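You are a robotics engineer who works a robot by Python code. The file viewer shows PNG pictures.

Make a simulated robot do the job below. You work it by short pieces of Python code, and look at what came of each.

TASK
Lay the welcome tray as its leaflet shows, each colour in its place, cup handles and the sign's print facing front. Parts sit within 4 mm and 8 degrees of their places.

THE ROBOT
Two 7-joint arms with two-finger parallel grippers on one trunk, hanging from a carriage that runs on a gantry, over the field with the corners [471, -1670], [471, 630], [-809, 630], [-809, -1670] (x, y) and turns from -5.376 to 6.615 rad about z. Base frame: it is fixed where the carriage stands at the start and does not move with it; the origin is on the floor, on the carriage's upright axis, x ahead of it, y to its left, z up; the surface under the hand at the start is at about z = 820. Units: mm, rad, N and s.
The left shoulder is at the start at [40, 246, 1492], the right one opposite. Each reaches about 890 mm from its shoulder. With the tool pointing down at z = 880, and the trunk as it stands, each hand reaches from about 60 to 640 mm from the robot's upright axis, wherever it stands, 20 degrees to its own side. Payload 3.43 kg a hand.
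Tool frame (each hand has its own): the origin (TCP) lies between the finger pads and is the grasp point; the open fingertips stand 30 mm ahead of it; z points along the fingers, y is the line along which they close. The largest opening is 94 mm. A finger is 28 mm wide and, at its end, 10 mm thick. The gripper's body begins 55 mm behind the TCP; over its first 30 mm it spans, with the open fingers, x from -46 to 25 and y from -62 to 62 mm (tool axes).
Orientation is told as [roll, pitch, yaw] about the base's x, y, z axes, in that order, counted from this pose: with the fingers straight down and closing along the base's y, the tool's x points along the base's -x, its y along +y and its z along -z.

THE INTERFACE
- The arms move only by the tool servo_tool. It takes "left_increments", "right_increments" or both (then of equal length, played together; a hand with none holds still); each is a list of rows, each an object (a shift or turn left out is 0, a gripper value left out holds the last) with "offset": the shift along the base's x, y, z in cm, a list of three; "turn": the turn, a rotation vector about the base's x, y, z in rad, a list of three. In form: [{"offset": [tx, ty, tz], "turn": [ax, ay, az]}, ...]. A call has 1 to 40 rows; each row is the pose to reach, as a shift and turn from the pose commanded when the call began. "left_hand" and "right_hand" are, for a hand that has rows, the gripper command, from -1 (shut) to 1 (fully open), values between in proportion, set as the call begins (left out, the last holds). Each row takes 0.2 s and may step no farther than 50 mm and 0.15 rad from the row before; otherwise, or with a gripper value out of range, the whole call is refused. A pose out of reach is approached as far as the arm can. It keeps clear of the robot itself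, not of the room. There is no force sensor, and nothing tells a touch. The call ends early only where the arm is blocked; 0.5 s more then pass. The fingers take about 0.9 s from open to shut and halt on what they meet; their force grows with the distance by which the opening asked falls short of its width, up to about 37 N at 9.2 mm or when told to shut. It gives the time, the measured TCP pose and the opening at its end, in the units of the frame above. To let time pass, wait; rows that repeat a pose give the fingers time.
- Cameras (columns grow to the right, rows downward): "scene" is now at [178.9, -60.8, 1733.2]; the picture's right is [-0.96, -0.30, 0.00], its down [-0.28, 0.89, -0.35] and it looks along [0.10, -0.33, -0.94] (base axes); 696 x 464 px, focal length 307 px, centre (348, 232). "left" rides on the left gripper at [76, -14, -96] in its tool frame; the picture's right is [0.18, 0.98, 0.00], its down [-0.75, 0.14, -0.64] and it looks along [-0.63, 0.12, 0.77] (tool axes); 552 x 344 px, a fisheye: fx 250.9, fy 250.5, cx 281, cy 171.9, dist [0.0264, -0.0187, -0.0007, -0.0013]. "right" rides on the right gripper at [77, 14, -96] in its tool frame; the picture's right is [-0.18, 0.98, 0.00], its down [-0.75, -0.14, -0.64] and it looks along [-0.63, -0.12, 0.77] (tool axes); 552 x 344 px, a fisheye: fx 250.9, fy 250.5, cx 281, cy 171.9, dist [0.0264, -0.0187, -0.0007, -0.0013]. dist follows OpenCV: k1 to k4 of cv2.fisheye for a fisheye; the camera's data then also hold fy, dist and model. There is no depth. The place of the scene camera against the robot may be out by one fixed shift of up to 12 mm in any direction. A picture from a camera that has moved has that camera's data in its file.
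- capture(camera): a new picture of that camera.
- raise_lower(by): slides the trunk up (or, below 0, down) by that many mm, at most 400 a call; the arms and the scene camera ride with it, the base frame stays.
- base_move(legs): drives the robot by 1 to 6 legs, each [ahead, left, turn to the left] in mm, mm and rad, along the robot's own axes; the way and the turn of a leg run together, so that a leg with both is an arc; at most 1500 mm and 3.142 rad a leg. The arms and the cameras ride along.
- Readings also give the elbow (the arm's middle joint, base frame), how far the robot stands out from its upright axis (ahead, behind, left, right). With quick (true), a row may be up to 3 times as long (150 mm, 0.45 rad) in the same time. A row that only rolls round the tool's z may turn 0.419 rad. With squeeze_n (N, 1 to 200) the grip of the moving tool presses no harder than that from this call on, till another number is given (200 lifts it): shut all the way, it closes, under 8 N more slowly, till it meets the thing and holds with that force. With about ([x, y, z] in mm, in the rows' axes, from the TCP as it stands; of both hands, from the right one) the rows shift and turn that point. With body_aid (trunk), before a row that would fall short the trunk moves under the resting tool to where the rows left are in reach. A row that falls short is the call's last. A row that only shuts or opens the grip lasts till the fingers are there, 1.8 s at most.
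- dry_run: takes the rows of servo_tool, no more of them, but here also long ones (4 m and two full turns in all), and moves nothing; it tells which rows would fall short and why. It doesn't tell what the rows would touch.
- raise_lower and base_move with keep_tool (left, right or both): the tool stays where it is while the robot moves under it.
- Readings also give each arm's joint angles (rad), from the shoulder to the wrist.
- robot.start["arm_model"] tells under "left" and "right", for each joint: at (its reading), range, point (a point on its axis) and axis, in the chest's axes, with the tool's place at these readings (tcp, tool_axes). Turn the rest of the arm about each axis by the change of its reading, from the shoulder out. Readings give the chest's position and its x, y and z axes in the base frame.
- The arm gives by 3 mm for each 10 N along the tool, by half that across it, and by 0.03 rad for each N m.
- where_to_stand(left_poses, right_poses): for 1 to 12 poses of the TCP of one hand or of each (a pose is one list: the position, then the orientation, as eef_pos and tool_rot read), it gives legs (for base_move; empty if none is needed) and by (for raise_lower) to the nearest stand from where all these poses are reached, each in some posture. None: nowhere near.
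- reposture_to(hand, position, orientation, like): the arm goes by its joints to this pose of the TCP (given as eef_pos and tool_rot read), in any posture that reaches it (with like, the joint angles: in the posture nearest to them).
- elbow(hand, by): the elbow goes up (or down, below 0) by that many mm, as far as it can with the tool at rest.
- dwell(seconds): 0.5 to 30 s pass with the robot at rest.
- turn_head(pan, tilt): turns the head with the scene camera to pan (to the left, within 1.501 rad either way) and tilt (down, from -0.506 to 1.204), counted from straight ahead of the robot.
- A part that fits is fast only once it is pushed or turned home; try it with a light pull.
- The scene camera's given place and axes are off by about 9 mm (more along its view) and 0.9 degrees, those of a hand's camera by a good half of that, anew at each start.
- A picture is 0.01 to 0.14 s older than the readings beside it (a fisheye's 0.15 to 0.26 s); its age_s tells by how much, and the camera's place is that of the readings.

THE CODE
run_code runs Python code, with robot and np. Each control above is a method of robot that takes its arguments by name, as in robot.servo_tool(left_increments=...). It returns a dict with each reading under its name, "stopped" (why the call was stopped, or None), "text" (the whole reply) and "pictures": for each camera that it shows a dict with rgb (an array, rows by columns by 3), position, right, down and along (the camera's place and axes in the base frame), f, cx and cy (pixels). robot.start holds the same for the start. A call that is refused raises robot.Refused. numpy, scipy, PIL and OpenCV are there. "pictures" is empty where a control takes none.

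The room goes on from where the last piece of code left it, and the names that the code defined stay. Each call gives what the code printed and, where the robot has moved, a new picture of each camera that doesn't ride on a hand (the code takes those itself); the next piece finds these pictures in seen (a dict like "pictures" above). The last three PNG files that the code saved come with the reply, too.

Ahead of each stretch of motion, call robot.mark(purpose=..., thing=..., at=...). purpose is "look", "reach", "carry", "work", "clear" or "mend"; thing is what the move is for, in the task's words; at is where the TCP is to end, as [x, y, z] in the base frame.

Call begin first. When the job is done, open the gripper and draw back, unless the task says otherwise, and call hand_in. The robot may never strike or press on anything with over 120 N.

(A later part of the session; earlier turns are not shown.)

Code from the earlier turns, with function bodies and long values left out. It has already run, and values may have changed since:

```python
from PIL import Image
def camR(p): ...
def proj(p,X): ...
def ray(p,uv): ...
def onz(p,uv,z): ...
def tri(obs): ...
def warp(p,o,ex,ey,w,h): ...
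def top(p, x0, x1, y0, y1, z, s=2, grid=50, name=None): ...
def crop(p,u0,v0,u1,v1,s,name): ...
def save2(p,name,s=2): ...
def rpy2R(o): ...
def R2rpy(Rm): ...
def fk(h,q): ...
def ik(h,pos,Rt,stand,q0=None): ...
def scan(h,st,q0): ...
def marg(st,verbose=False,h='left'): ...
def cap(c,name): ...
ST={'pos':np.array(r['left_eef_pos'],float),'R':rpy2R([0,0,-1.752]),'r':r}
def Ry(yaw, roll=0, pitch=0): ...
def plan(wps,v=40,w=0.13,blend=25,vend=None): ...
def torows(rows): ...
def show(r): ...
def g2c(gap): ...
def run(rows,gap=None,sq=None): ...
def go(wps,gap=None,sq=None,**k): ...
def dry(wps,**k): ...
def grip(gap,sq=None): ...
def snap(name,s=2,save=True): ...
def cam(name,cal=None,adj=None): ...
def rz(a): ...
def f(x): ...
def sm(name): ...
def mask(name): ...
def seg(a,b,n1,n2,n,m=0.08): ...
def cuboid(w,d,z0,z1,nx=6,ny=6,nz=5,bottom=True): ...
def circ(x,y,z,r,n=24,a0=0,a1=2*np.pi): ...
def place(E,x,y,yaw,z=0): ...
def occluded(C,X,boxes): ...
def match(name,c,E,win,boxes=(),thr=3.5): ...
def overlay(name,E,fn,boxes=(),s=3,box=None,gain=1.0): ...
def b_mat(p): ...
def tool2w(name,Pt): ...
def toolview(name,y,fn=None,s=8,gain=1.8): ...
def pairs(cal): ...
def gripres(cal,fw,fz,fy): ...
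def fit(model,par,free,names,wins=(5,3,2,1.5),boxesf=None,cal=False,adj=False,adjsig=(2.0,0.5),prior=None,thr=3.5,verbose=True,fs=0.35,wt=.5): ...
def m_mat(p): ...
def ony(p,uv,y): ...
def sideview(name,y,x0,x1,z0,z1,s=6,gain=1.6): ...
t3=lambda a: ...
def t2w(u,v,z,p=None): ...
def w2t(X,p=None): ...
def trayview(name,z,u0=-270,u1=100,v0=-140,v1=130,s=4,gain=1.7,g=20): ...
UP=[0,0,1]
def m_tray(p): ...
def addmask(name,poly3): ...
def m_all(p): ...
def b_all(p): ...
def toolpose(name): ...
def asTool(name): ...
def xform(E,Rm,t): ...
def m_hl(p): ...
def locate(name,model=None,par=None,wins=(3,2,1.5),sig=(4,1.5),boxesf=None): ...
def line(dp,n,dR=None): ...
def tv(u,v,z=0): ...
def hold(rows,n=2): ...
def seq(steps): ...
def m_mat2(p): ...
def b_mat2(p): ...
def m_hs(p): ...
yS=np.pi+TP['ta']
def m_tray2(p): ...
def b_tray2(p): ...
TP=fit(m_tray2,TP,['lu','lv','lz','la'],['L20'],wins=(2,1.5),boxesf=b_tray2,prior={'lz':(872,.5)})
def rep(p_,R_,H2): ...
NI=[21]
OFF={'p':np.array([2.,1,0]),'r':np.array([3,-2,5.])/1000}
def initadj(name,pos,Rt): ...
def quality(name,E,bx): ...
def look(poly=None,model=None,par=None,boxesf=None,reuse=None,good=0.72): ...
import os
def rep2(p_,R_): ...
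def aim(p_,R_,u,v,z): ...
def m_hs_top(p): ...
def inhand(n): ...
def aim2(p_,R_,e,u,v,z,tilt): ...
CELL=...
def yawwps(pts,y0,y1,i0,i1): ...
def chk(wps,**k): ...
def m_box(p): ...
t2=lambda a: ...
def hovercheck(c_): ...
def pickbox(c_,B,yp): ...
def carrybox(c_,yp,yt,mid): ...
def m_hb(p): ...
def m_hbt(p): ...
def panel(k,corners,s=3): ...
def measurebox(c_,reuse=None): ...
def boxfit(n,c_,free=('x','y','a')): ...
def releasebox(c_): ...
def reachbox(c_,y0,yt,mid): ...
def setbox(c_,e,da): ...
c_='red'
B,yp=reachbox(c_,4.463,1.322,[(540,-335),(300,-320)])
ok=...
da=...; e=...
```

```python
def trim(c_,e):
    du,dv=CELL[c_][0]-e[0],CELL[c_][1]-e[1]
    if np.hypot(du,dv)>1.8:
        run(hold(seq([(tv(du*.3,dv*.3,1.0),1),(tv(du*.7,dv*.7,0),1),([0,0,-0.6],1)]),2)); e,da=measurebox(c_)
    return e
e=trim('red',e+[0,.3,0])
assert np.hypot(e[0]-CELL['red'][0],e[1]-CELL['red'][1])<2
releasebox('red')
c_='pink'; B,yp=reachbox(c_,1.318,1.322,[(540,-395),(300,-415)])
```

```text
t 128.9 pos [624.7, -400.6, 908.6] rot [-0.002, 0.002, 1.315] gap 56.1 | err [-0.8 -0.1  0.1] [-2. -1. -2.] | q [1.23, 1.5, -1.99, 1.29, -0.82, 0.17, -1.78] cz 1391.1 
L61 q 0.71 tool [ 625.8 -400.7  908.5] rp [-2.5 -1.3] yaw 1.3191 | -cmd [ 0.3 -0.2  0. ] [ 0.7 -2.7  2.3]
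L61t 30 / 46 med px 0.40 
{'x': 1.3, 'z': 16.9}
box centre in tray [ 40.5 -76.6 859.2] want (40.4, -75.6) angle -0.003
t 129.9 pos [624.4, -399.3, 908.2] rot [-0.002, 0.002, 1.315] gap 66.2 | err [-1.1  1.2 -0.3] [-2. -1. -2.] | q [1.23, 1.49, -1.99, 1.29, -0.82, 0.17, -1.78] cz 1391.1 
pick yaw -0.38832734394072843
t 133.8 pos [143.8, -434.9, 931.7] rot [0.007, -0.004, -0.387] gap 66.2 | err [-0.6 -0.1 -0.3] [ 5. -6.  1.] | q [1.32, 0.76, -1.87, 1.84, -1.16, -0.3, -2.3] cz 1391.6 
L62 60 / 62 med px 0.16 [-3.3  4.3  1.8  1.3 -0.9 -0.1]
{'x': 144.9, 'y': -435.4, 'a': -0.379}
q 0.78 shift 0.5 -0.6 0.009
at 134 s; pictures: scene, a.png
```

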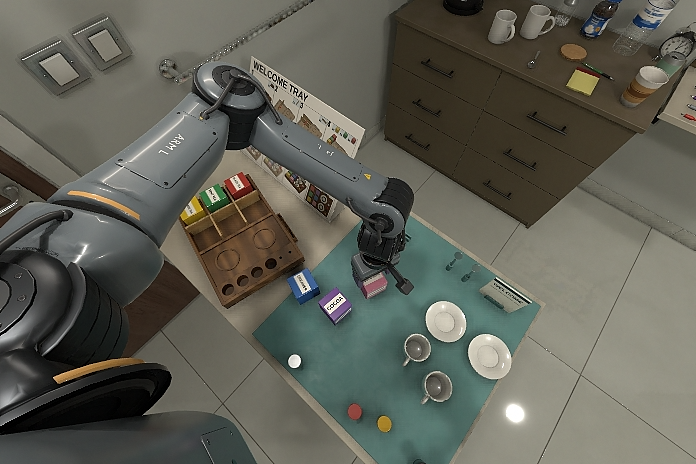

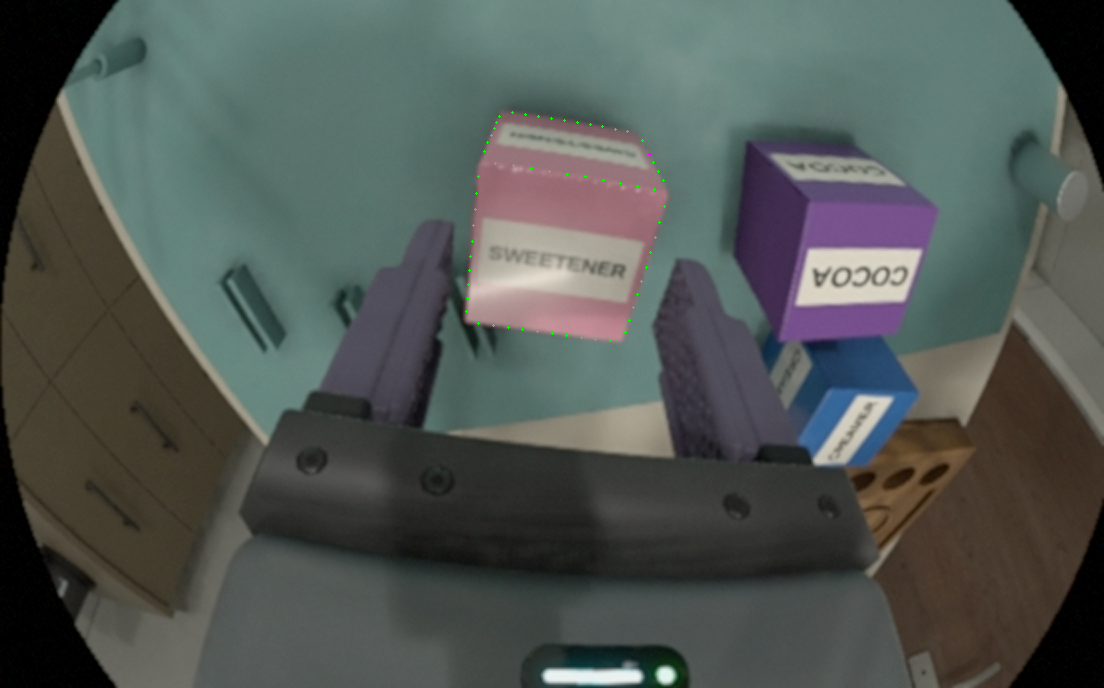

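```python
OT=np.array([0.5,0.3,0])
pickbox(c_,B,yp); e,da=carrybox(c_,yp,1.322,[(350,-370)]); e,da=setbox(c_,e,da); e=trim(c_,e)
```

```text
t 134.9 pos [144.2, -436.4, 906.4] rot [0.005, -0.004, -0.387] gap 66.2 | err [-0.7 -1.  -0.1] [ 3. -6.  1.] | q [1.27, 0.73, -1.89, 1.78, -1.11, -0.32, -2.34] cz 1391.6 
t 136.2 pos [144.0, -436.1, 906.5] rot [0.005, -0.004, -0.387] gap 56.3 | err [-0.9 -0.7  0. ] [ 3. -6.  1.] | q [1.27, 0.73, -1.89, 1.78, -1.11, -0.32, -2.34] cz 1391.6 
gap 56.3
t 140.4 pos [584.8, -233.8, 963.3] rot [-0.003, -0.004, 1.319] gap 56.3 | err [0.6 0.7 1.3] [ 3. -4. -3.] | q [1.38, 2.06, -2.04, 1.88, -0.94, -0.1, -1.87] cz 1389.1 
L64 q 0.82 tool [ 584.1 -235.5  964.2] rp [-3.9 -7.6] yaw 1.3231 | -cmd [-0.1 -1.   2.2] [ 6.4 -5.6  1.1]
L64t 46 / 46 med px 0.18 
{'x': -0.9, 'z': 16.4}
box centre in tray [-40.5  75.7 915.3] want (-40.4, 75.8) angle 0.001
t 141.8 pos [583.1, -233.2, 908.7] rot [-0.001, -0.004, 1.319] gap 56.3 | err [-1.3  1.2  2.4] [ 4. -2. -2.] | q [1.39, 1.93, -2.24, 1.78, -0.74, -0.1, -1.86] cz 1389.1 
L65 q 0.76 tool [ 584.2 -234.8  909.2] rp [-6.  -4.7] yaw 1.3226 | -cmd [-0.2 -0.4  3. ] [ 3.  -6.9  1.9]
L65t 46 / 46 med px 0.16 
{'x': -1.0, 'z': 16.4}
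box centre in tray [-40.5  76.3 860.4] want (-40.4, 75.8) angle 0.001
at 142 s; pictures: scene, a.png
```

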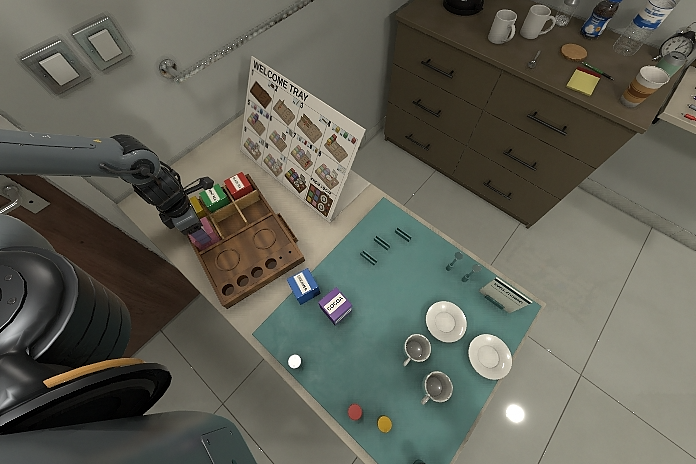

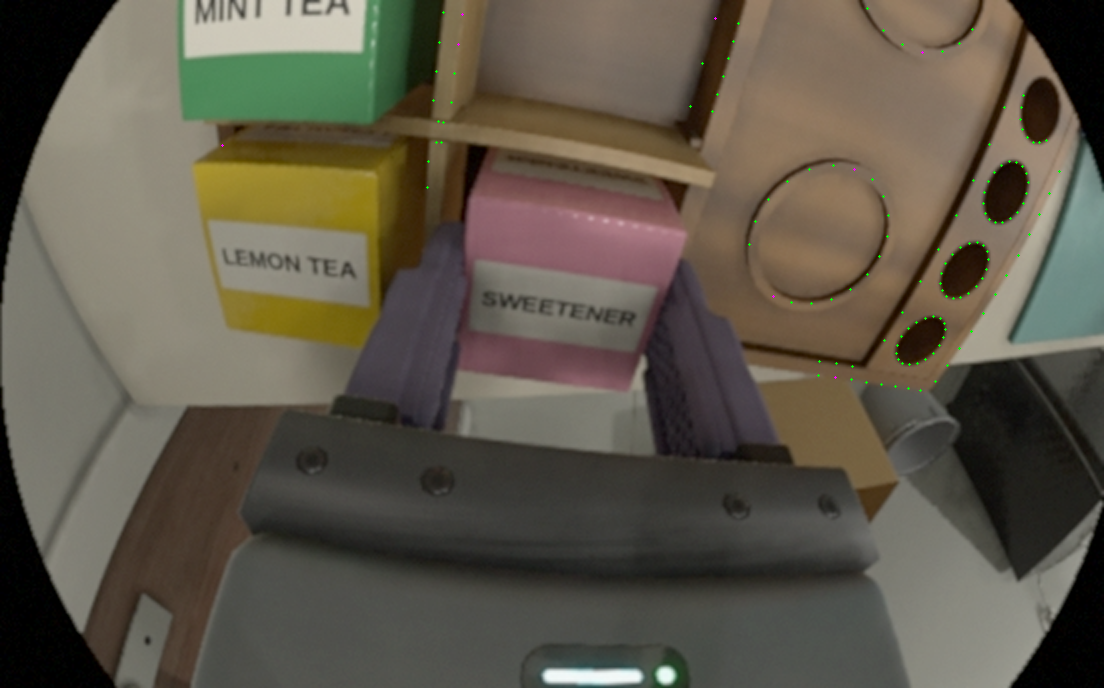

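```python
releasebox('pink')
c_='blue'; B,yp=reachbox(c_,1.321,1.322,[(520,-255),(380,-295)])
```

```text
t 142.8 pos [582.2, -234.1, 906.3] rot [-0.001, -0.004, 1.319] gap 66.1 | err [-2.2  0.3  0. ] [ 4. -2. -2.] | q [1.39, 1.93, -2.25, 1.78, -0.73, -0.09, -1.85] cz 1388.9 
pick yaw 1.2287790796602354
t 145.7 pos [263.6, -310.8, 932.2] rot [0.003, -0.001, 1.233] gap 66.1 | err [-1.6  0.8  0.2] [2. 2. 4.] | q [1.36, 1.2, -2.13, 2.23, -0.97, -0.5, -0.83] cz 1392.6 
L66 58 / 62 med px 0.27 [-3.1 -0.8 -4.   0.4  1.2  1. ]
{'x': 267.3, 'y': -310.0, 'a': -0.33}
q 0.60 shift 2.1 1.5 0.012
at 146 s; pictures: scene, a.png
```

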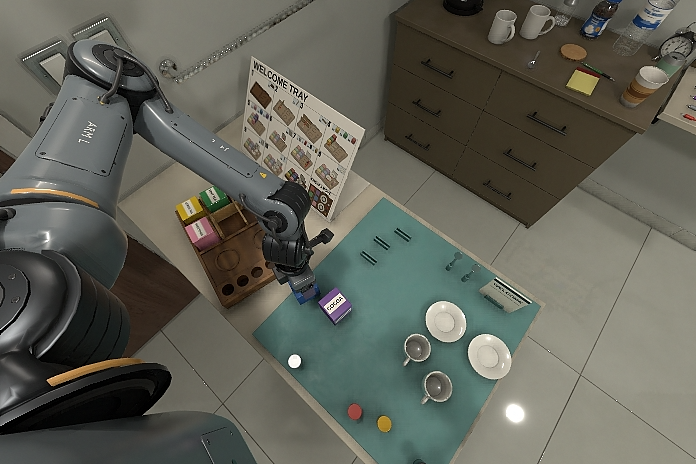

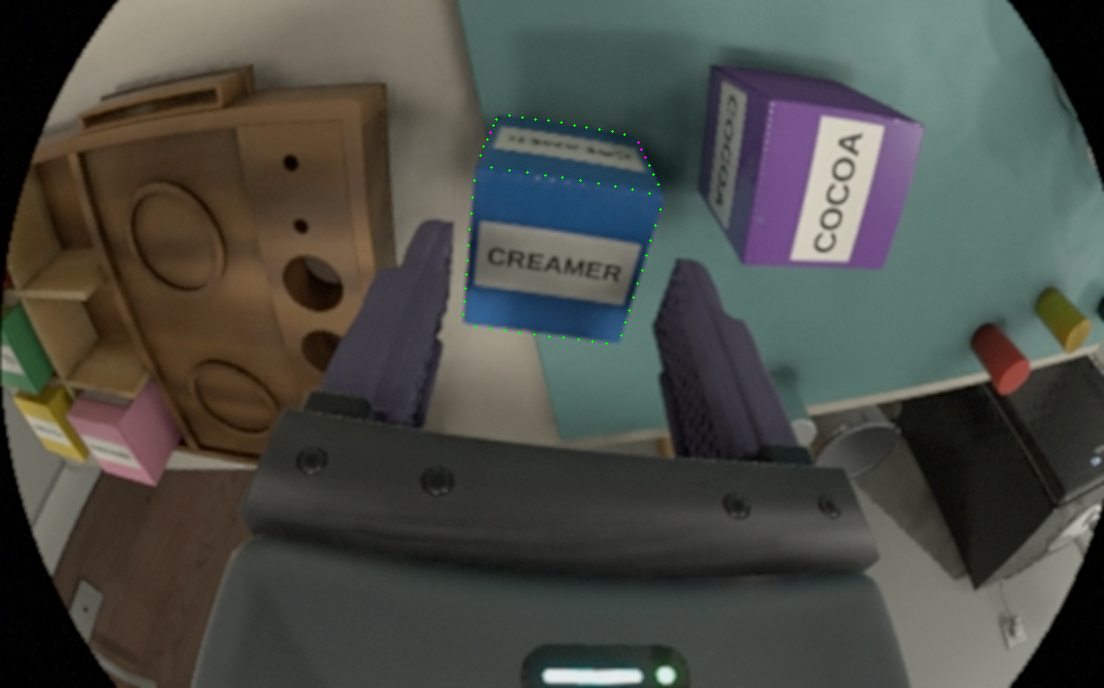

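```python
OT=np.array([0.0,0.0,0])
pickbox(c_,B,yp); e,da=carrybox(c_,yp,1.322,[(420,-310)]); e,da=setbox(c_,e,da); e=trim(c_,e)
os.replace('a.png','b.png')
assert np.hypot(e[0]-CELL[c_][0],e[1]-CELL[c_][1])<2 and e[2]<861.5
releasebox('blue')
c_='purple'; B,yp=reachbox(c_,1.321,1.322,[(500,-315),(300,-330)])
```

```text
t 146.8 pos [265.5, -309.1, 907.4] rot [0.003, -0.001, 1.233] gap 66.1 | err [-1.8  0.9  0.9] [2. 2. 4.] | q [1.3, 1.18, -2.15, 2.17, -0.89, -0.52, -0.89] cz 1392.6 
t 148.2 pos [266.0, -309.3, 907.5] rot [0.004, -0.002, 1.226] gap 56.1 | err [-1.3  0.7  1. ] [ 3.  3. -3.] | q [1.3, 1.18, -2.15, 2.17, -0.89, -0.52, -0.89] cz 1392.6 
gap 56.1
t 151.3 pos [566.3, -307.4, 963.2] rot [0.002, 0.004, 1.319] gap 56.1 | err [0.2 0.  1.2] [-3.  3. -3.] | q [1.51, 1.89, -2.07, 1.8, -1.03, -0.1, -1.76] cz 1389.5 
L68 q 0.80 tool [ 565.9 -307.8  963.9] rp [ 3.2 -1.3] yaw 1.3213 | -cmd [-0.2 -0.4  1.9] [ 2.   2.8 -0.6]
L68t 46 / 46 med px 0.20 
{'x': -1.0, 'z': 16.9}
box centre in tray [-40.7   0.9 914.5] want (-40.4, 0.2) angle -0.000
t 153.0 pos [564.6, -309.5, 909.2] rot [0.001, -0.001, 1.322] gap 56.1 | err [-1.6 -1.3  2.1] [ 1.  1. -0.] | q [1.35, 1.74, -2.14, 1.71, -0.78, -0.06, -1.71] cz 1390.0 
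L69 q 0.80 tool [ 565.9 -309.   908.8] rp [ 0.3 -3.1] yaw 1.3217 | -cmd [-0.3 -0.8  1.7] [ 3.1 -0.4 -0.8]
L69t 46 / 46 med px 0.30 
{'x': -0.7, 'z': 16.0}
box centre in tray [-40.3  -0.5 860.3] want (-40.4, 0.2) angle -0.000
t 153.7 pos [565.4, -309.1, 907.3] rot [0.001, -0.001, 1.324] gap 65.9 | err [-0.8 -0.9  0.2] [1. 1. 2.] | q [1.34, 1.74, -2.15, 1.71, -0.77, -0.06, -1.7] cz 1389.9 
pick yaw 3.0077266486007583
t 157.5 pos [169.5, -324.9, 930.8] rot [0.006, 0.002, 3.007] gap 65.9 | err [-0.2  1.1 -1.2] [-6. -1. -1.] | q [1.32, 0.86, -2.03, 2.17, -1.1, -0.5, 1.28] cz 1391.8 
L70 62 / 62 med px 0.22 [ 3.   1.3  1.1  0.9  1.  -0.8]
{'x': 169.7, 'y': -324.1, 'a': -0.138}
q 0.66 shift -0.0 1.9 -0.003
at 157 s; pictures: scene, b.png, a.png
```

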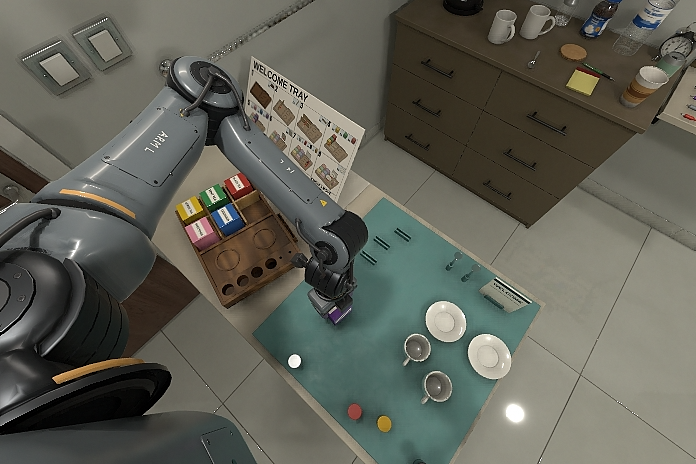

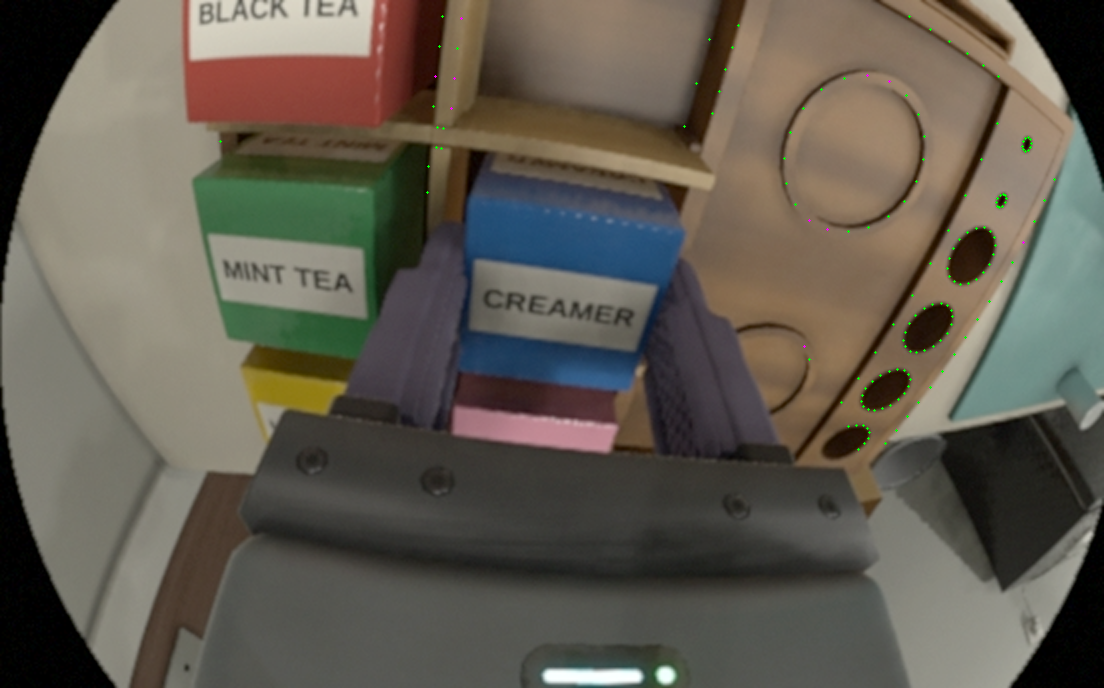

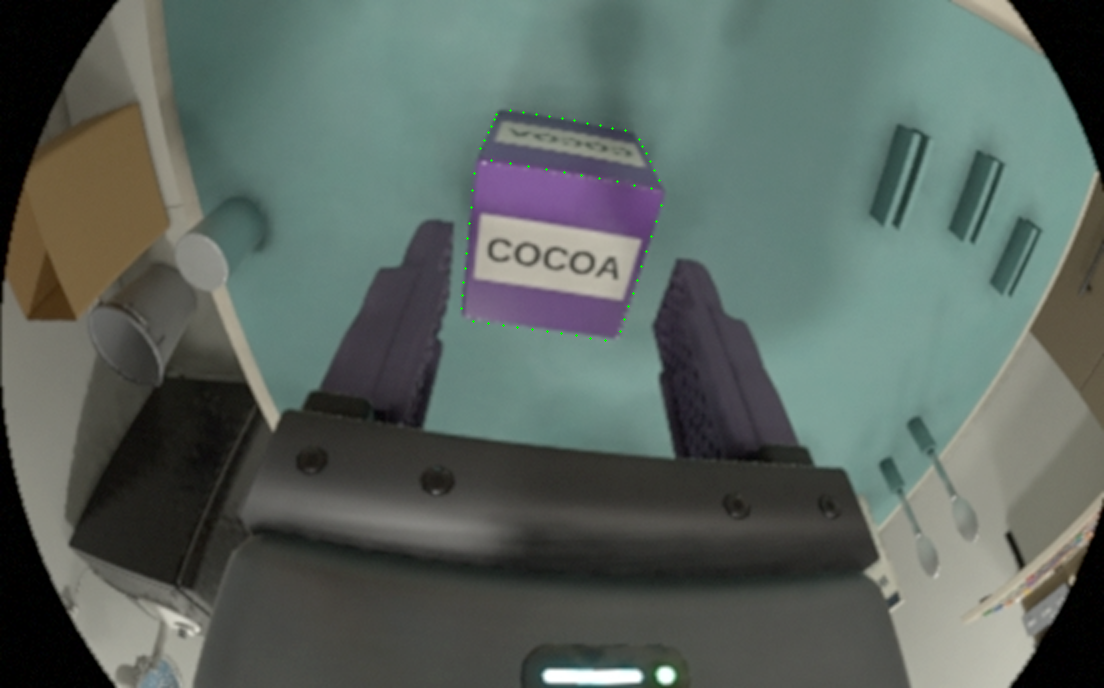

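```python
pickbox(c_,B,yp); e,da=carrybox(c_,yp,1.322,[(380,-355)]); e,da=setbox(c_,e,da); e=trim(c_,e)
```

```text
t 158.7 pos [168.5, -323.6, 907.4] rot [0.006, 0.0, 3.007] gap 65.9 | err [-1.2  0.5  0.9] [-6.  1. -1.] | q [1.26, 0.85, -2.04, 2.11, -1.04, -0.53, 1.22] cz 1391.8 
t 159.9 pos [168.6, -323.6, 907.4] rot [0.006, 0.0, 3.007] gap 56.0 | err [-1.1  0.5  0.9] [-6.  1. -1.] | q [1.26, 0.85, -2.04, 2.11, -1.04, -0.53, 1.22] cz 1391.8 
gap 56.0
t 164.0 pos [546.5, -381.9, 962.2] rot [-0.001, -0.001, 1.321] gap 56.0 | err [-0.9 -1.   0.2] [ 1. -1. -1.] | q [1.43, 1.67, -1.97, 1.69, -1.03, -0.05, -1.63] cz 1390.7 
L72 q 0.83 tool [ 546.8 -381.9  964.2] rp [-2.1 -3.5] yaw 1.3238 | -cmd [-0.6 -1.   2.2] [ 2.9 -2.9  1.8]
L72t 46 / 46 med px 0.16 
{'x': 0.6, 'z': 16.6}
box centre in tray [-40.7 -77.2 915.1] want (-40.4, -75.6) angle 0.002
t 165.5 pos [546.8, -378.7, 907.3] rot [0.002, -0.002, 1.322] gap 56.0 | err [-1.3  0.7  0.8] [2. 1. 2.] | q [1.32, 1.57, -2.06, 1.6, -0.83, -0.01, -1.62] cz 1390.8 
L73 q 0.78 tool [ 548.3 -379.7  908.3] rp [-0.3 -0.4] yaw 1.3250 | -cmd [ 0.2 -0.3  1.8] [ 0.3 -0.4  5. ]
L73t 36 / 46 med px 0.15 
{'x': 0.0, 'z': 16.5}
box centre in tray [-39.9 -74.2 859.2] want (-40.4, -75.6) angle 0.003
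at 166 s; pictures: scene, a.png
```

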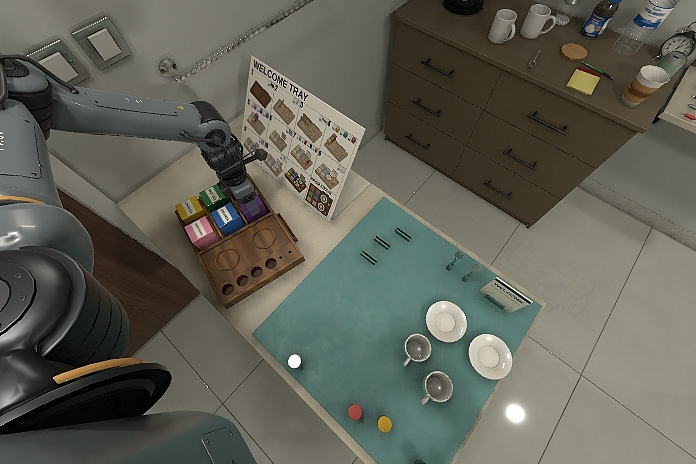

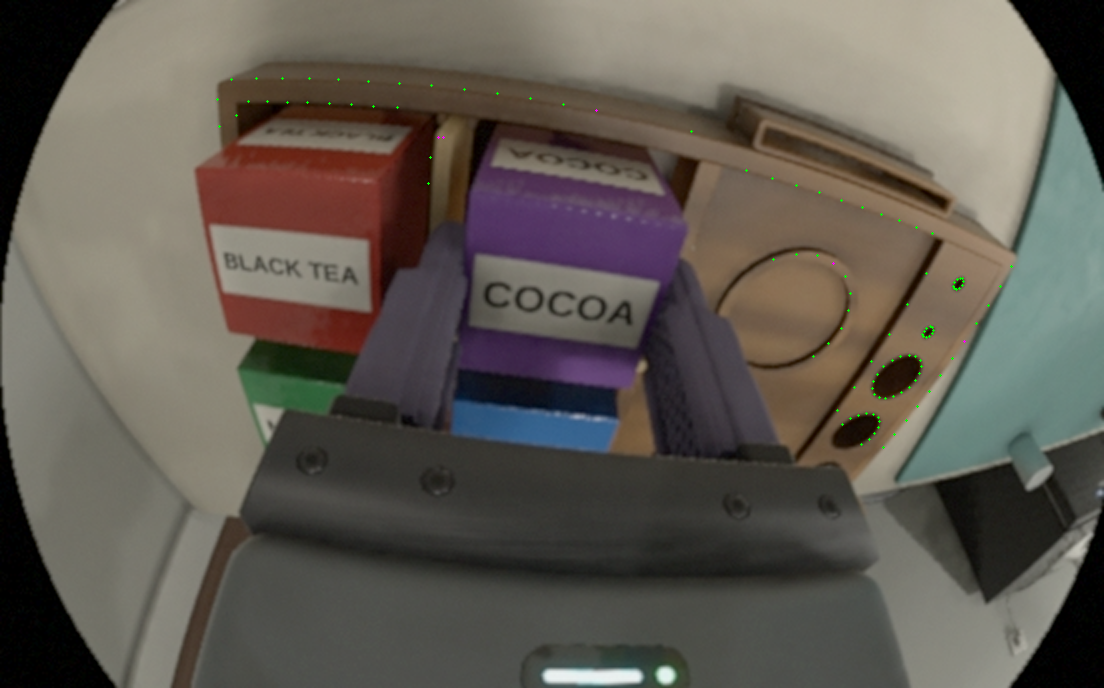

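```python
def T2(d): 
    X,r_=tri([(cam(k),t2(uv)) for k,uv in d.items()]); return X,r_
for nm,d in {'holder in right back':{'L73':(950,198),'L66':(219,87),'L60':(1033,246)},'holder left back':{'L73':(763,127),'L60':(927,195),'L66':(83,118)}}.items():
    X,r_=T2(d); print(nm,w2t(X),r_)
ims=[trayview(k,858,-205,-85,-145,-110,s=10,g=5,gain=1.6) for k in['L8','L66','L73','L60']]
Image.fromarray(np.vstack(ims)).save('a.png')
print('sign',T2({'L3':(289,170),'L2':(570,423)}),T2({'L3':(203,90),'L2':(479,423)}))
for k,d in {'white':{'L70':(202,260),'L57':(531,371),'L48':(334,77),'L62':(1072,195),'L49':(207,68)},'red':{'L57':(853,389),'L66':(1011,376),'L49':(521,350)},'amber':{'L57':(946,367),'L49':(642,406),'L66':(1076,335)},
 'sp1 holder top':{'L70':(928,446),'L62':(103,66),'L2':(664,445)},'sp1 tip':{'L70':(973,542),'L1':(126,232)},'sp2 tip':{'L70':(936,577),'L3':(272,311),'L1':(95,196)}}.items(): print(k,T2(d))
Image.fromarray(np.vstack([sideview('L3',-607,-200,40,815,950,s=5),sideview('L70',-607,-200,40,815,950,s=5)])).save('b.png')
```

```text
holder in right back [-190.5 -129.3  848. ] [1.2, 0.5, 1.4]
holder left back [ -98.1 -128.9  849.1] [0.9, 0.7, 0.2]
sign (array([ -81.2, -612.7,  824.3]), [0.2, 0.2]) (array([-172.6, -614.7,  820. ]), [3.5, 3.5])
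white (array([ 155.5, -168.1,  865.2]), [0.5, 0.7, 1.0, 2.4, 1.6])
red (array([ -18.5, -176.2,  859.9]), [1.0, 2.5, 1.5])
amber (array([ -79. , -203.2,  861.8]), [1.1, 2.0, 1.5])
sp1 holder top (array([  12. , -612.1,  851. ]), [4.4, 1.6, 4.0])
sp1 tip (array([  15.5, -604.4,  936.8]), [2.8, 2.8])
sp2 tip (array([ -33.5, -605.8,  937.3]), [2.0, 2.1, 0.2])
at 166 s; pictures: a.png, b.png
```

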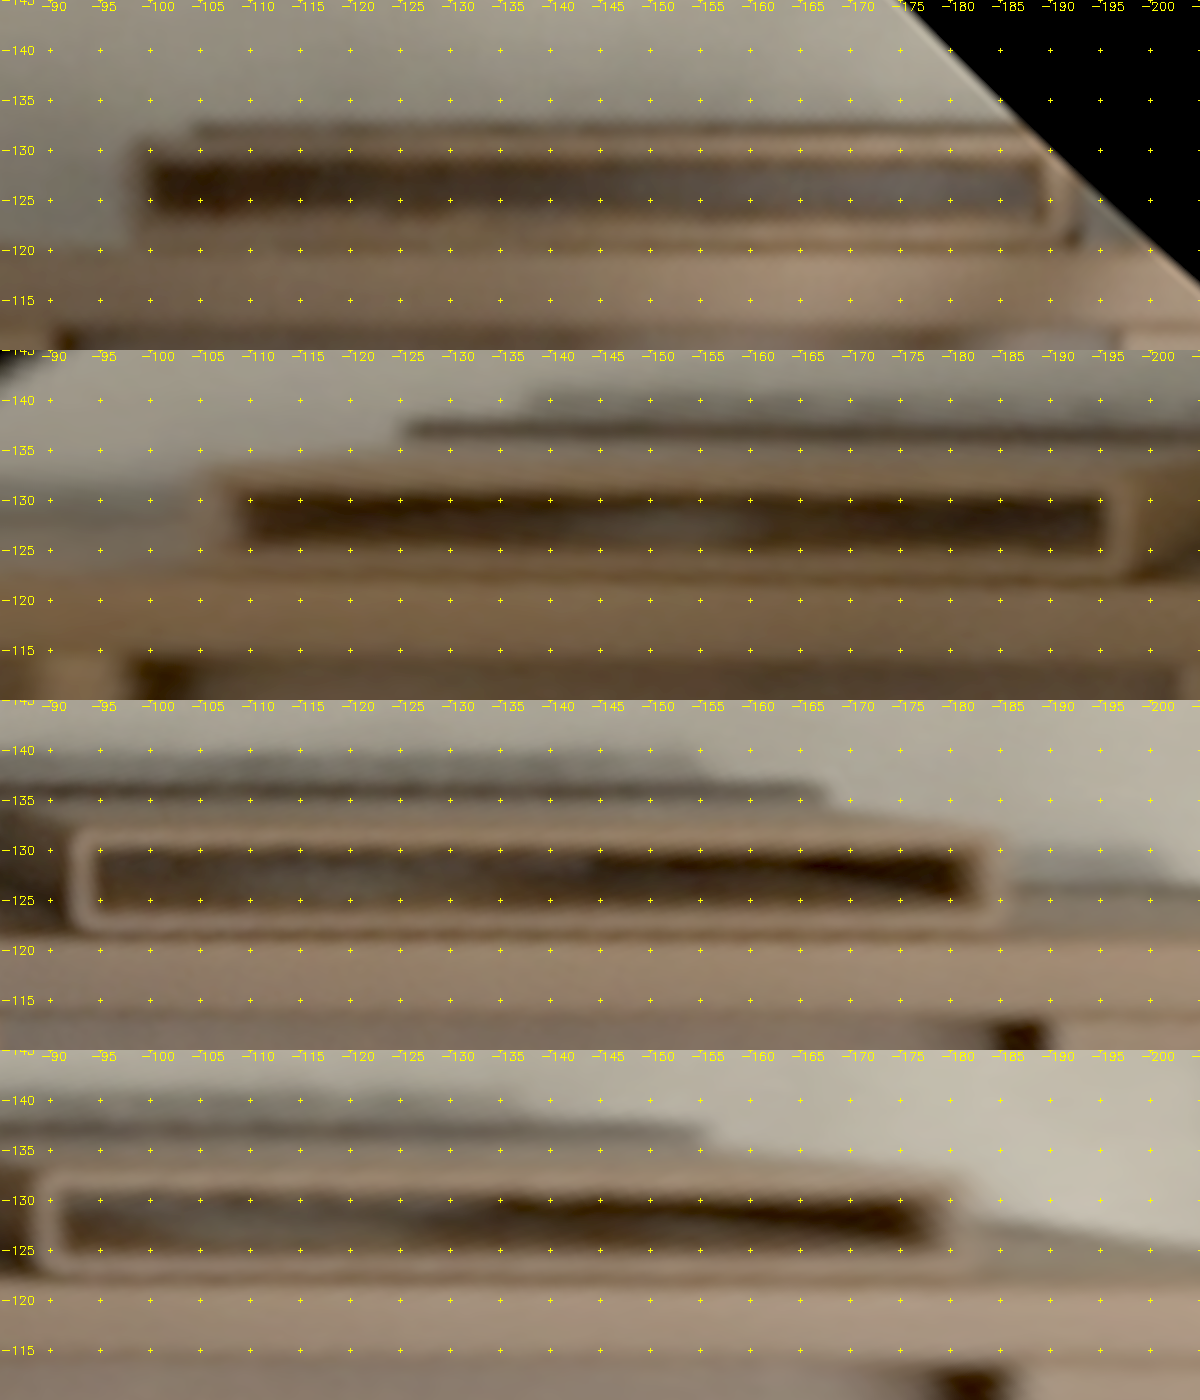

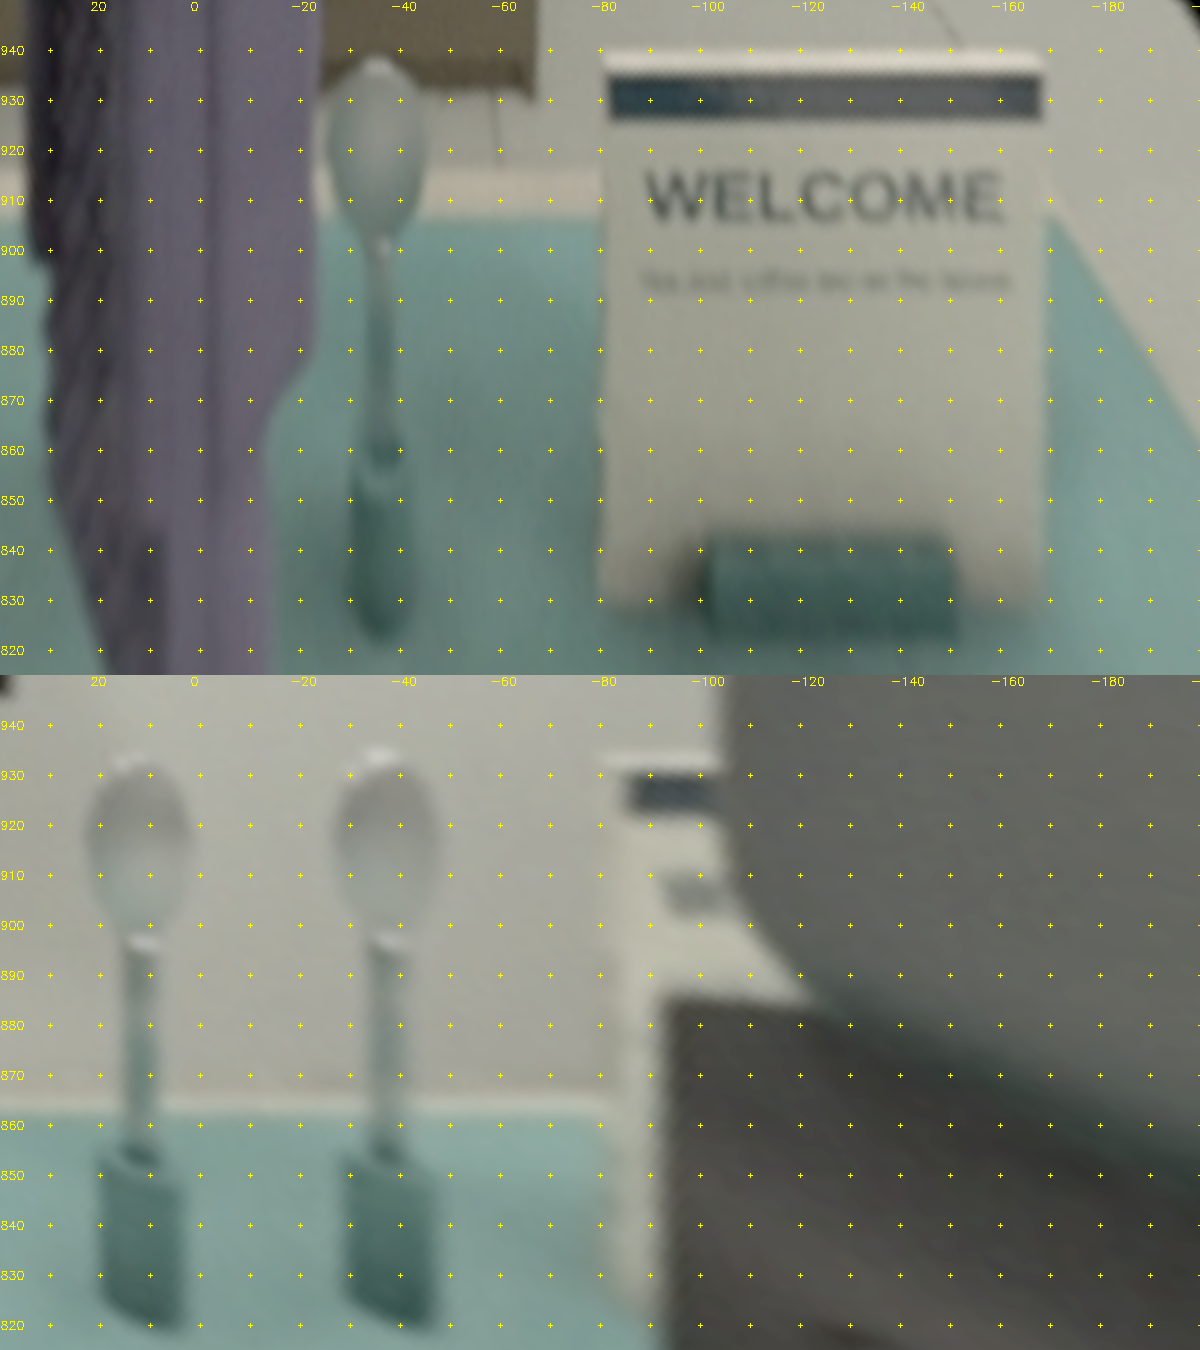

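```python
TP.update(su=-144.5,sv=-126,sz=849,sw=92,sd=6,sa=2.3)
def m_slot(p):
    E=[];a=p['sw']/2;b=p['sd']/2;z=p['sz'];w=p['sa']
    for sg in(-1,1):
        E.append(seg([-a,sg*b,z],[a,sg*b,z],UP,UP,14)); E.append(seg([sg*a,-b,z],[sg*a,b,z],UP,UP,4,.25))
    return place(place(np.vstack(E),p['su'],p['sv'],0),p['tx'],p['ty'],p['ta'])
def m_ts(p): return np.vstack([m_tray2(p),m_slot(p)])
initadj('L66',np.array([265.2,-311.6,932]),Ry(1.2288)); fit(m_tray,TP,[],['L66'],wins=(4,3,2,1.5),adj=True,adjsig=(4,2))
TP=fit(m_slot,TP,['su','sv','sz','sw','sd'],['L8','L66','L73','L60','L72','L59'],wins=(2.5,2,1.5))
Image.fromarray(np.vstack([trayview(k,TP['sz'],-205,-85,-140,-115,s=10,g=5,gain=1.6) for k in['L8','L66','L73','L72']])).save('a.png')
for nm,w_ in {'sign':[([500,-390,960],None),([100,-480,1010],Ry(2.5)),([-125,-610,1000],Ry(np.pi)),([-125,-610,938],None),([-125,-610,1000],None),([-60,-500,1030],None),(t2w(-144,-126,1000),Ry(yS)),(t2w(-144,-126,938),None)],
  'white':[([400,-300,960],Ry(2.)),([155,-168,930],Ry(2.)),([155,-168,872],None),([155,-168,930],None),(t2w(-221,-36,930),Ry(2.))],
  'black':[([200,-350,960],Ry(2.)),([-190,-185,930],Ry(2.)),([-190,-185,872],None)],
  'saucer':[([200,-350,960],Ry(2.)),([-185,-480,930],Ry(2.)),([-185,-480,860],None)]}.items(): print(nm,chk(w_))
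```

```text
L66 110 / 173 med px 0.28 [ 0.7  0.4  3.   1.5 -0.5  1.6]
{}
L8 34 / 34 med px 0.14 [-0.2  2.3  0.5 -0.8  0.5  0. ]
L66 36 / 36 med px 0.11 [ 0.7  0.4  3.   1.5 -0.5  1.6]
L73 36 / 36 med px 0.19 [ 1.  -5.5  4.6  1.8 -0.5  0.4]
L60 36 / 36 med px 0.23 [ 4.3 -2.1  3.1  1.3 -1.6 -0.1]
L72 36 / 36 med px 0.11 [ 1.8 -1.6  2.5  1.8 -0.2  2.5]
L59 36 / 36 med px 0.17 [ 3.5 -0.8  4.6  1.8  1.3  0.7]
{'su': -143.5, 'sv': -126.2, 'sz': 851.4, 'sw': 91.9, 'sd': 6.2}
left hand would fall short: row 11 (row 11: joint 2, 3 at its end (1 is at the shoulder); short by 18.0 mm and 0.0 rad; another posture of the arm reaches the last pose; with body_aid the robot looks for a place from which the rows are in reach)
sign False
white True
black True
saucer True
at 166 s; pictures: scene, a.png
```

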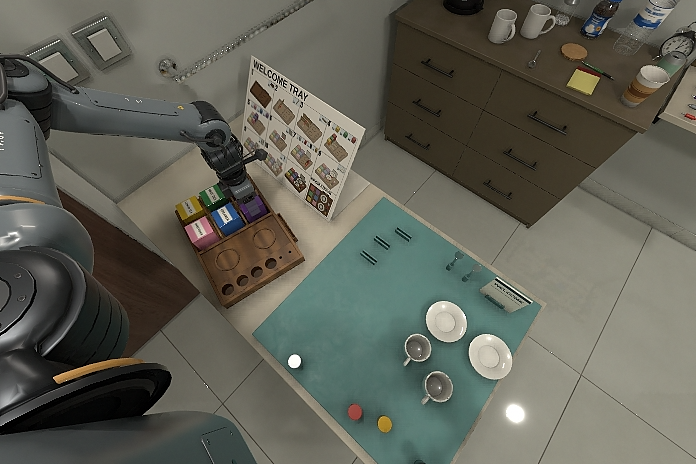

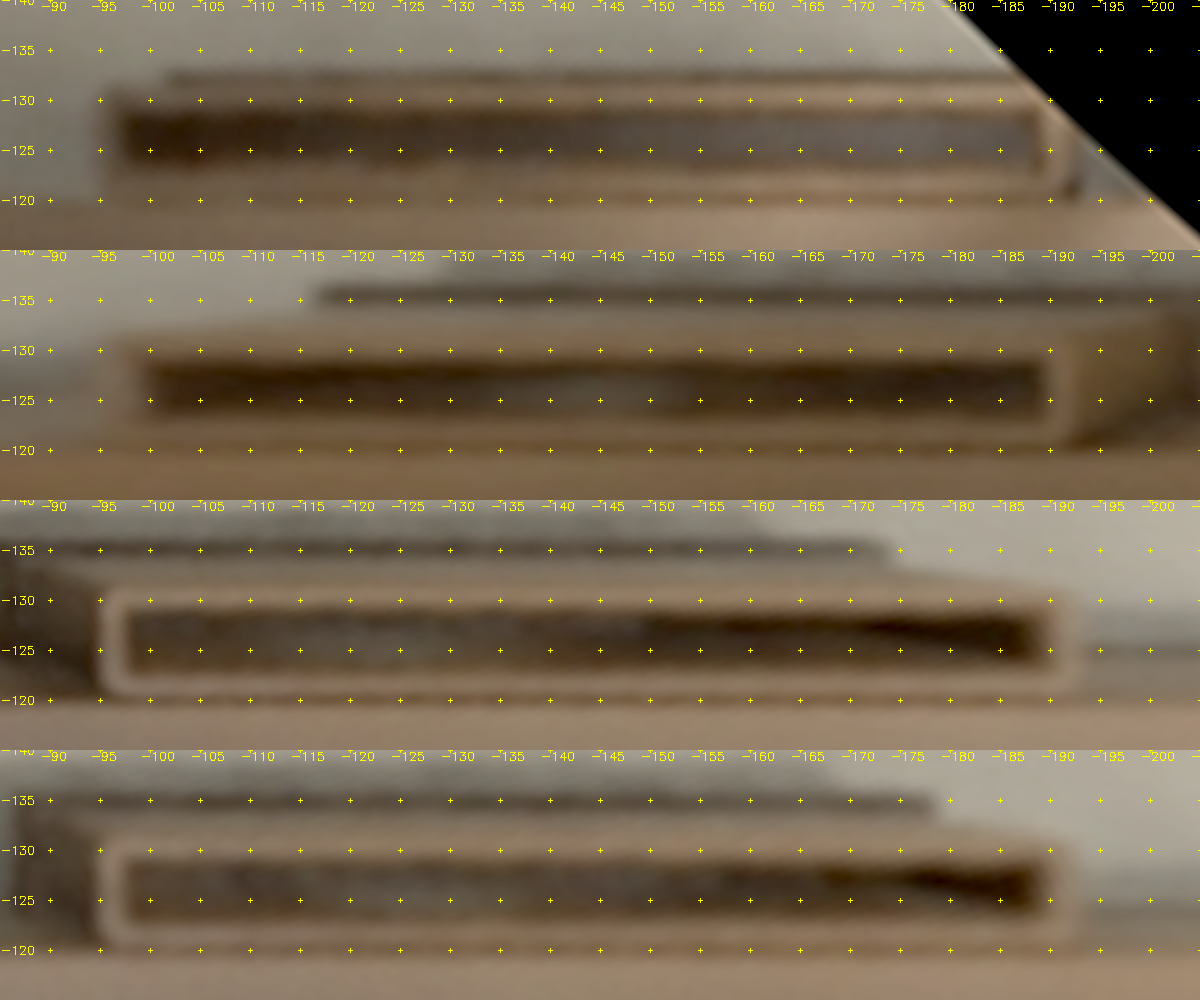

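```python
pts={'sign':[-125,-610,938],'signup':[-125,-610,990],'white':[155,-168,885],'whiteup':[155,-168,915],'w2':[230,-230,930],'black':[-190,-185,885],'sau':[-185,-480,850],'sauP':[483,-230,880],'amberP':[414,-178,930],'spoon':[12,-610,990],'signP':[435,-405,1000]}
for st in [(-80,0,-1.75,1390),(-80,-25,-1.75,1390),(-110,10,-1.75,1390)]:
    print(st); marg(st,True)
```

```text
(-80, 0, -1.75, 1390)
   sign [1.42, -0.11, -2.24, 0.64, -1.03, 0.41] 0.29 0.1
   signup [1.54, -0.04, -2.17, 0.82, -1.09, 0.38] 0.36 0.0
   white [0.57, 1.2, -1.72, 2.34, -0.8, -0.95] 0.17 0.0
   whiteup [0.26, 1.22, -1.29, 2.43, -1.08, -0.97] 0.08 0.1
   w2 [0.72, 1.5, -1.64, 2.37, -0.87, -0.65] 0.14 0.1
   black [1.18, -0.19, -2.08, 1.72, -1.2, -0.44] 0.21 0.1
   sau [1.17, -0.09, -1.9, 0.85, -1.09, -0.11] 0.31 0.0
   sauP [0.75, 1.76, -1.9, 1.8, -0.42, -0.07] 0.66 0.0
   amberP [1.05, 2.0, -2.11, 2.15, -0.57, -0.29] 0.37 0.0
   spoon [1.61, 0.36, -2.14, 1.2, -1.05, 0.23] 0.41 0.0
   signP [0.09, 1.69, -0.63, 1.78, -1.02, 0.01] 0.44 0.0
(-80, -25, -1.75, 1390)
   sign [1.44, -0.02, -2.13, 0.84, -1.06, 0.26] 0.38 0.0
   signup [1.58, 0.03, -2.15, 1.01, -1.07, 0.31] 0.4 0.0
   white [0.56, 1.21, -1.82, 2.36, -0.67, -1.01] 0.15 0.1
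   whiteup [0.58, 1.23, -1.76, 2.46, -0.86, -1.02] 0.05 0.1
   w2 [0.73, 1.53, -1.74, 2.41, -0.78, -0.71] 0.1 0.1
   black [2.93, -1.93, -2.37, 1.46, -2.56, -2.85] -2.12 11.8
   sau [1.19, -0.06, -1.94, 0.99, -1.08, -0.14] 0.34 0.0
   sauP [0.88, 1.8, -2.07, 1.83, -0.4, -0.09] 0.5 0.0
   amberP [0.95, 2.01, -2.12, 2.17, -0.45, -0.29] 0.34 0.0
   spoon [1.63, 0.41, -2.14, 1.33, -1.05, 0.17] 0.42 0.0
   signP [0.51, 1.72, -1.06, 1.85, -1.01, -0.01] 0.45 0.0
(-110, 10, -1.75, 1390)
   sign [1.43, -0.03, -2.2, 0.69, -1.04, 0.37] 0.33 0.0
   signup [1.55, 0.03, -2.17, 0.86, -1.08, 0.36] 0.38 0.0
   white [0.54, 1.31, -1.7, 2.33, -0.69, -0.88] 0.18 0.0
   whiteup [0.16, 1.35, -1.2, 2.42, -0.9, -0.89] 0.09 0.1
   w2 [1.17, 1.58, -2.09, 2.33, -0.81, -0.57] 0.18 0.0
   black [1.23, -0.12, -2.12, 1.81, -1.15, -0.45] 0.28 0.0
   sau [1.22, -0.01, -1.98, 0.95, -1.04, -0.06] 0.39 0.0
   sauP [0.26, 1.73, -1.49, 1.71, -0.34, 0.03] 0.81 0.0
   amberP [1.06, 2.0, -2.08, 2.06, -0.59, -0.21] 0.45 0.0
   spoon [1.61, 0.41, -2.15, 1.18, -1.06, 0.23] 0.41 0.0
   signP [0.05, 1.68, -0.58, 1.67, -1.03, 0.06] 0.43 0.0
at 166 s; pictures: none, as the robot has not moved
```

```python
releasebox('purple')
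robot.mark(purpose="reach",thing="sign",at=[-125,-610,938])
p0=ST['pos'].copy()
go([(p0+[0,0,36],None,20),([520,-385,990],Ry(1.55),35)])
r0=ST['r']
r=robot.base_move(legs=[[28,-97,0]]); print(r['text'])
d=np.array(r['left_eef_pos'])-np.array(r0['left_eef_pos']); print(d)
ST['pos']=ST['pos']+d; ST['r']=r; OFF['p']=np.zeros(3); OFF['r']=np.zeros(3)
n,p_,R_=look(None,m_ts,good=.7); overlay(n,m_ts(TP),'a.png',b_tray2(TP),s=2,gain=1.3)
```

```text
t 166.5 pos [546.5, -379.0, 904.8] rot [0.002, -0.003, 1.322] gap 65.9 | err [-1.6  0.4 -1.7] [3. 1. 2.] | q [1.31, 1.56, -2.06, 1.59, -0.83, -0.01, -1.62] cz 1390.6 
t 168.1 pos [518.9, -384.8, 990.8] rot [0.006, 0.0, 1.547] gap 65.9 | err [-1.1  0.2  0.8] [ 0.  6. -3.] | q [1.42, 1.69, -1.87, 1.79, -1.13, -0.07, -1.33] cz 1390.7 
time: 169.5
left_eef_pos: [417.5, -393.0, 991.4]
left_tool_rot: [0.004, 0.0, 1.547]
left_finger_gap: 65.9
left_joint angles: [1.417, 1.689, -1.864, 1.794, -1.131, -0.075, -1.328]
left_elbow: [472.2, -144.1, 1382.2]
right_eef_pos: [-567.8, -242.8, 981.9]
right_tool_rot: [-0.001, 0.0, -1.753]
right_finger_gap: 94.0
right_joint angles: [-0.92, 1.934, 0.229, 2.117, -0.834, -0.152, 2.269]
right_elbow: [-679.8, -66.5, 1439.7]
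trunk travel left (down, up): [-622.0, 159.0]
robot x, y, heading: [-98.8, -8.5, -1.752]
stands out: [386.0, 94.0, 643.0, 642.0]
chest position: [-100.7, -10.2, 1388.7]
chest axes: [[-0.1803, -0.9836, 0.0001], [0.9836, -0.1803, -0.0002], [0.0002, 0.0001, 1.0]]
head pan, tilt: [0.899, 1.1]
[-101.4   -8.2    0.6]
L74 q 0.73 tool [ 421.  -395.   991.5] rp [-1.4  0.1] yaw 1.5512 | -cmd [ 2.4 -1.8  0.9] [-0.2 -1.4  1.2]
at 170 s; pictures: scene, a.png
```

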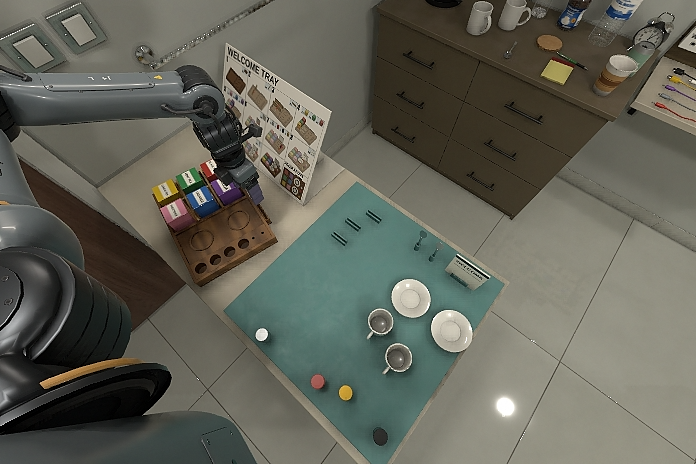

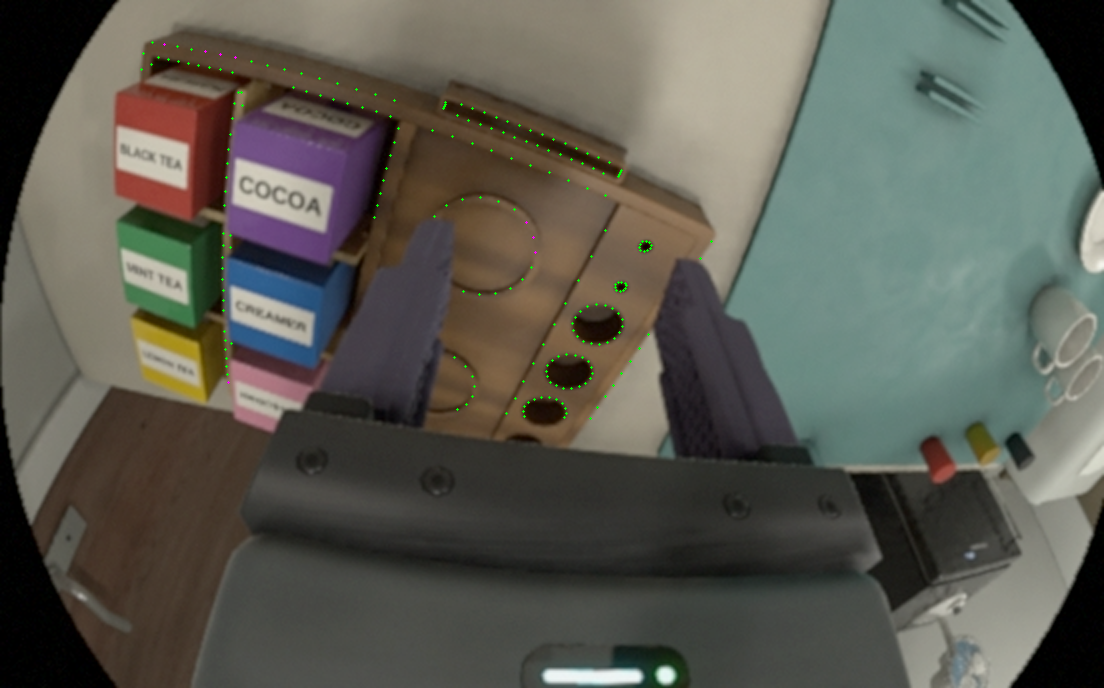

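```python
ST['pos']=ST['pos']+[2.0,-1.3,0]
wp=[([250,-430,995],Ry(2.2)),([-20,-535,995],Ry(3.0))]
assert chk(wp+[([-125,-610,985],Ry(np.pi)),([-125,-610,938],None),([-125,-610,985],None),([-90,-500,1020],None)])
run(hold(plan(wp,v=44),1),gap=40); a_='L%d'%NI[0]; NI[0]+=1; snap(a_,s=2); initadj(a_,ST['pos'],ST['R'])
run(hold(plan([([-125,-610,980],Ry(np.pi))]),1)); b_='L%d'%NI[0]; NI[0]+=1; snap(b_,save=False); initadj(b_,ST['pos'],ST['R'])
SP=dict(x=-125,y=-610,a=0,W=88,T=4.5,z0=826,z1=934)
def m_sign(p): return place(cuboid(p['W'],p['T'],p['z0'],p['z1'],12,3,12,bottom=False),p['x'],p['y'],p['a'])
SP=fit(m_sign,SP,['x','y','a','W','T','z1'],[a_,b_,'L3'],wins=(5,3,2,1.5))
overlay(b_,m_sign(SP),'a.png',s=3,gain=1.2); print(a_,b_)
```

```text
t 173.0 pos [-21.7, -535.1, 996.1] rot [-0.003, -0.001, 2.995] gap 39.9 | err [-1.7 -0.1  1.1] [ 3.  1. -5.] | q [1.48, 0.53, -1.84, 1.55, -1.26, -0.07, 1.06] cz 1387.1 
t 174.5 pos [-127.1, -609.6, 979.7] rot [-0.004, 0.0, 3.137] gap 39.9 | err [-2.1  0.4 -0.3] [ 4. -0. -5.] | q [1.44, 0.08, -1.86, 0.85, -1.26, 0.09, 0.98] cz 1387.1 
L75 6 / 10 med px 1.50 [-2.9  1.8  6.5  2.4  1.5 -0.2]
L76 56 / 66 med px 0.20 [-4.2  1.   6.8  1.   2.1 -0.2]
L3 63 / 66 med px 0.25 [ 4.2  1.8  0.2 -0.3  0.9 -0. ]
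{'x': -126.2, 'y': -610.8, 'a': 0.004, 'W': 88.6, 'T': 3.5, 'z1': 934.7}
L75 L76
at 174 s; pictures: scene, L75.png, a.png
```

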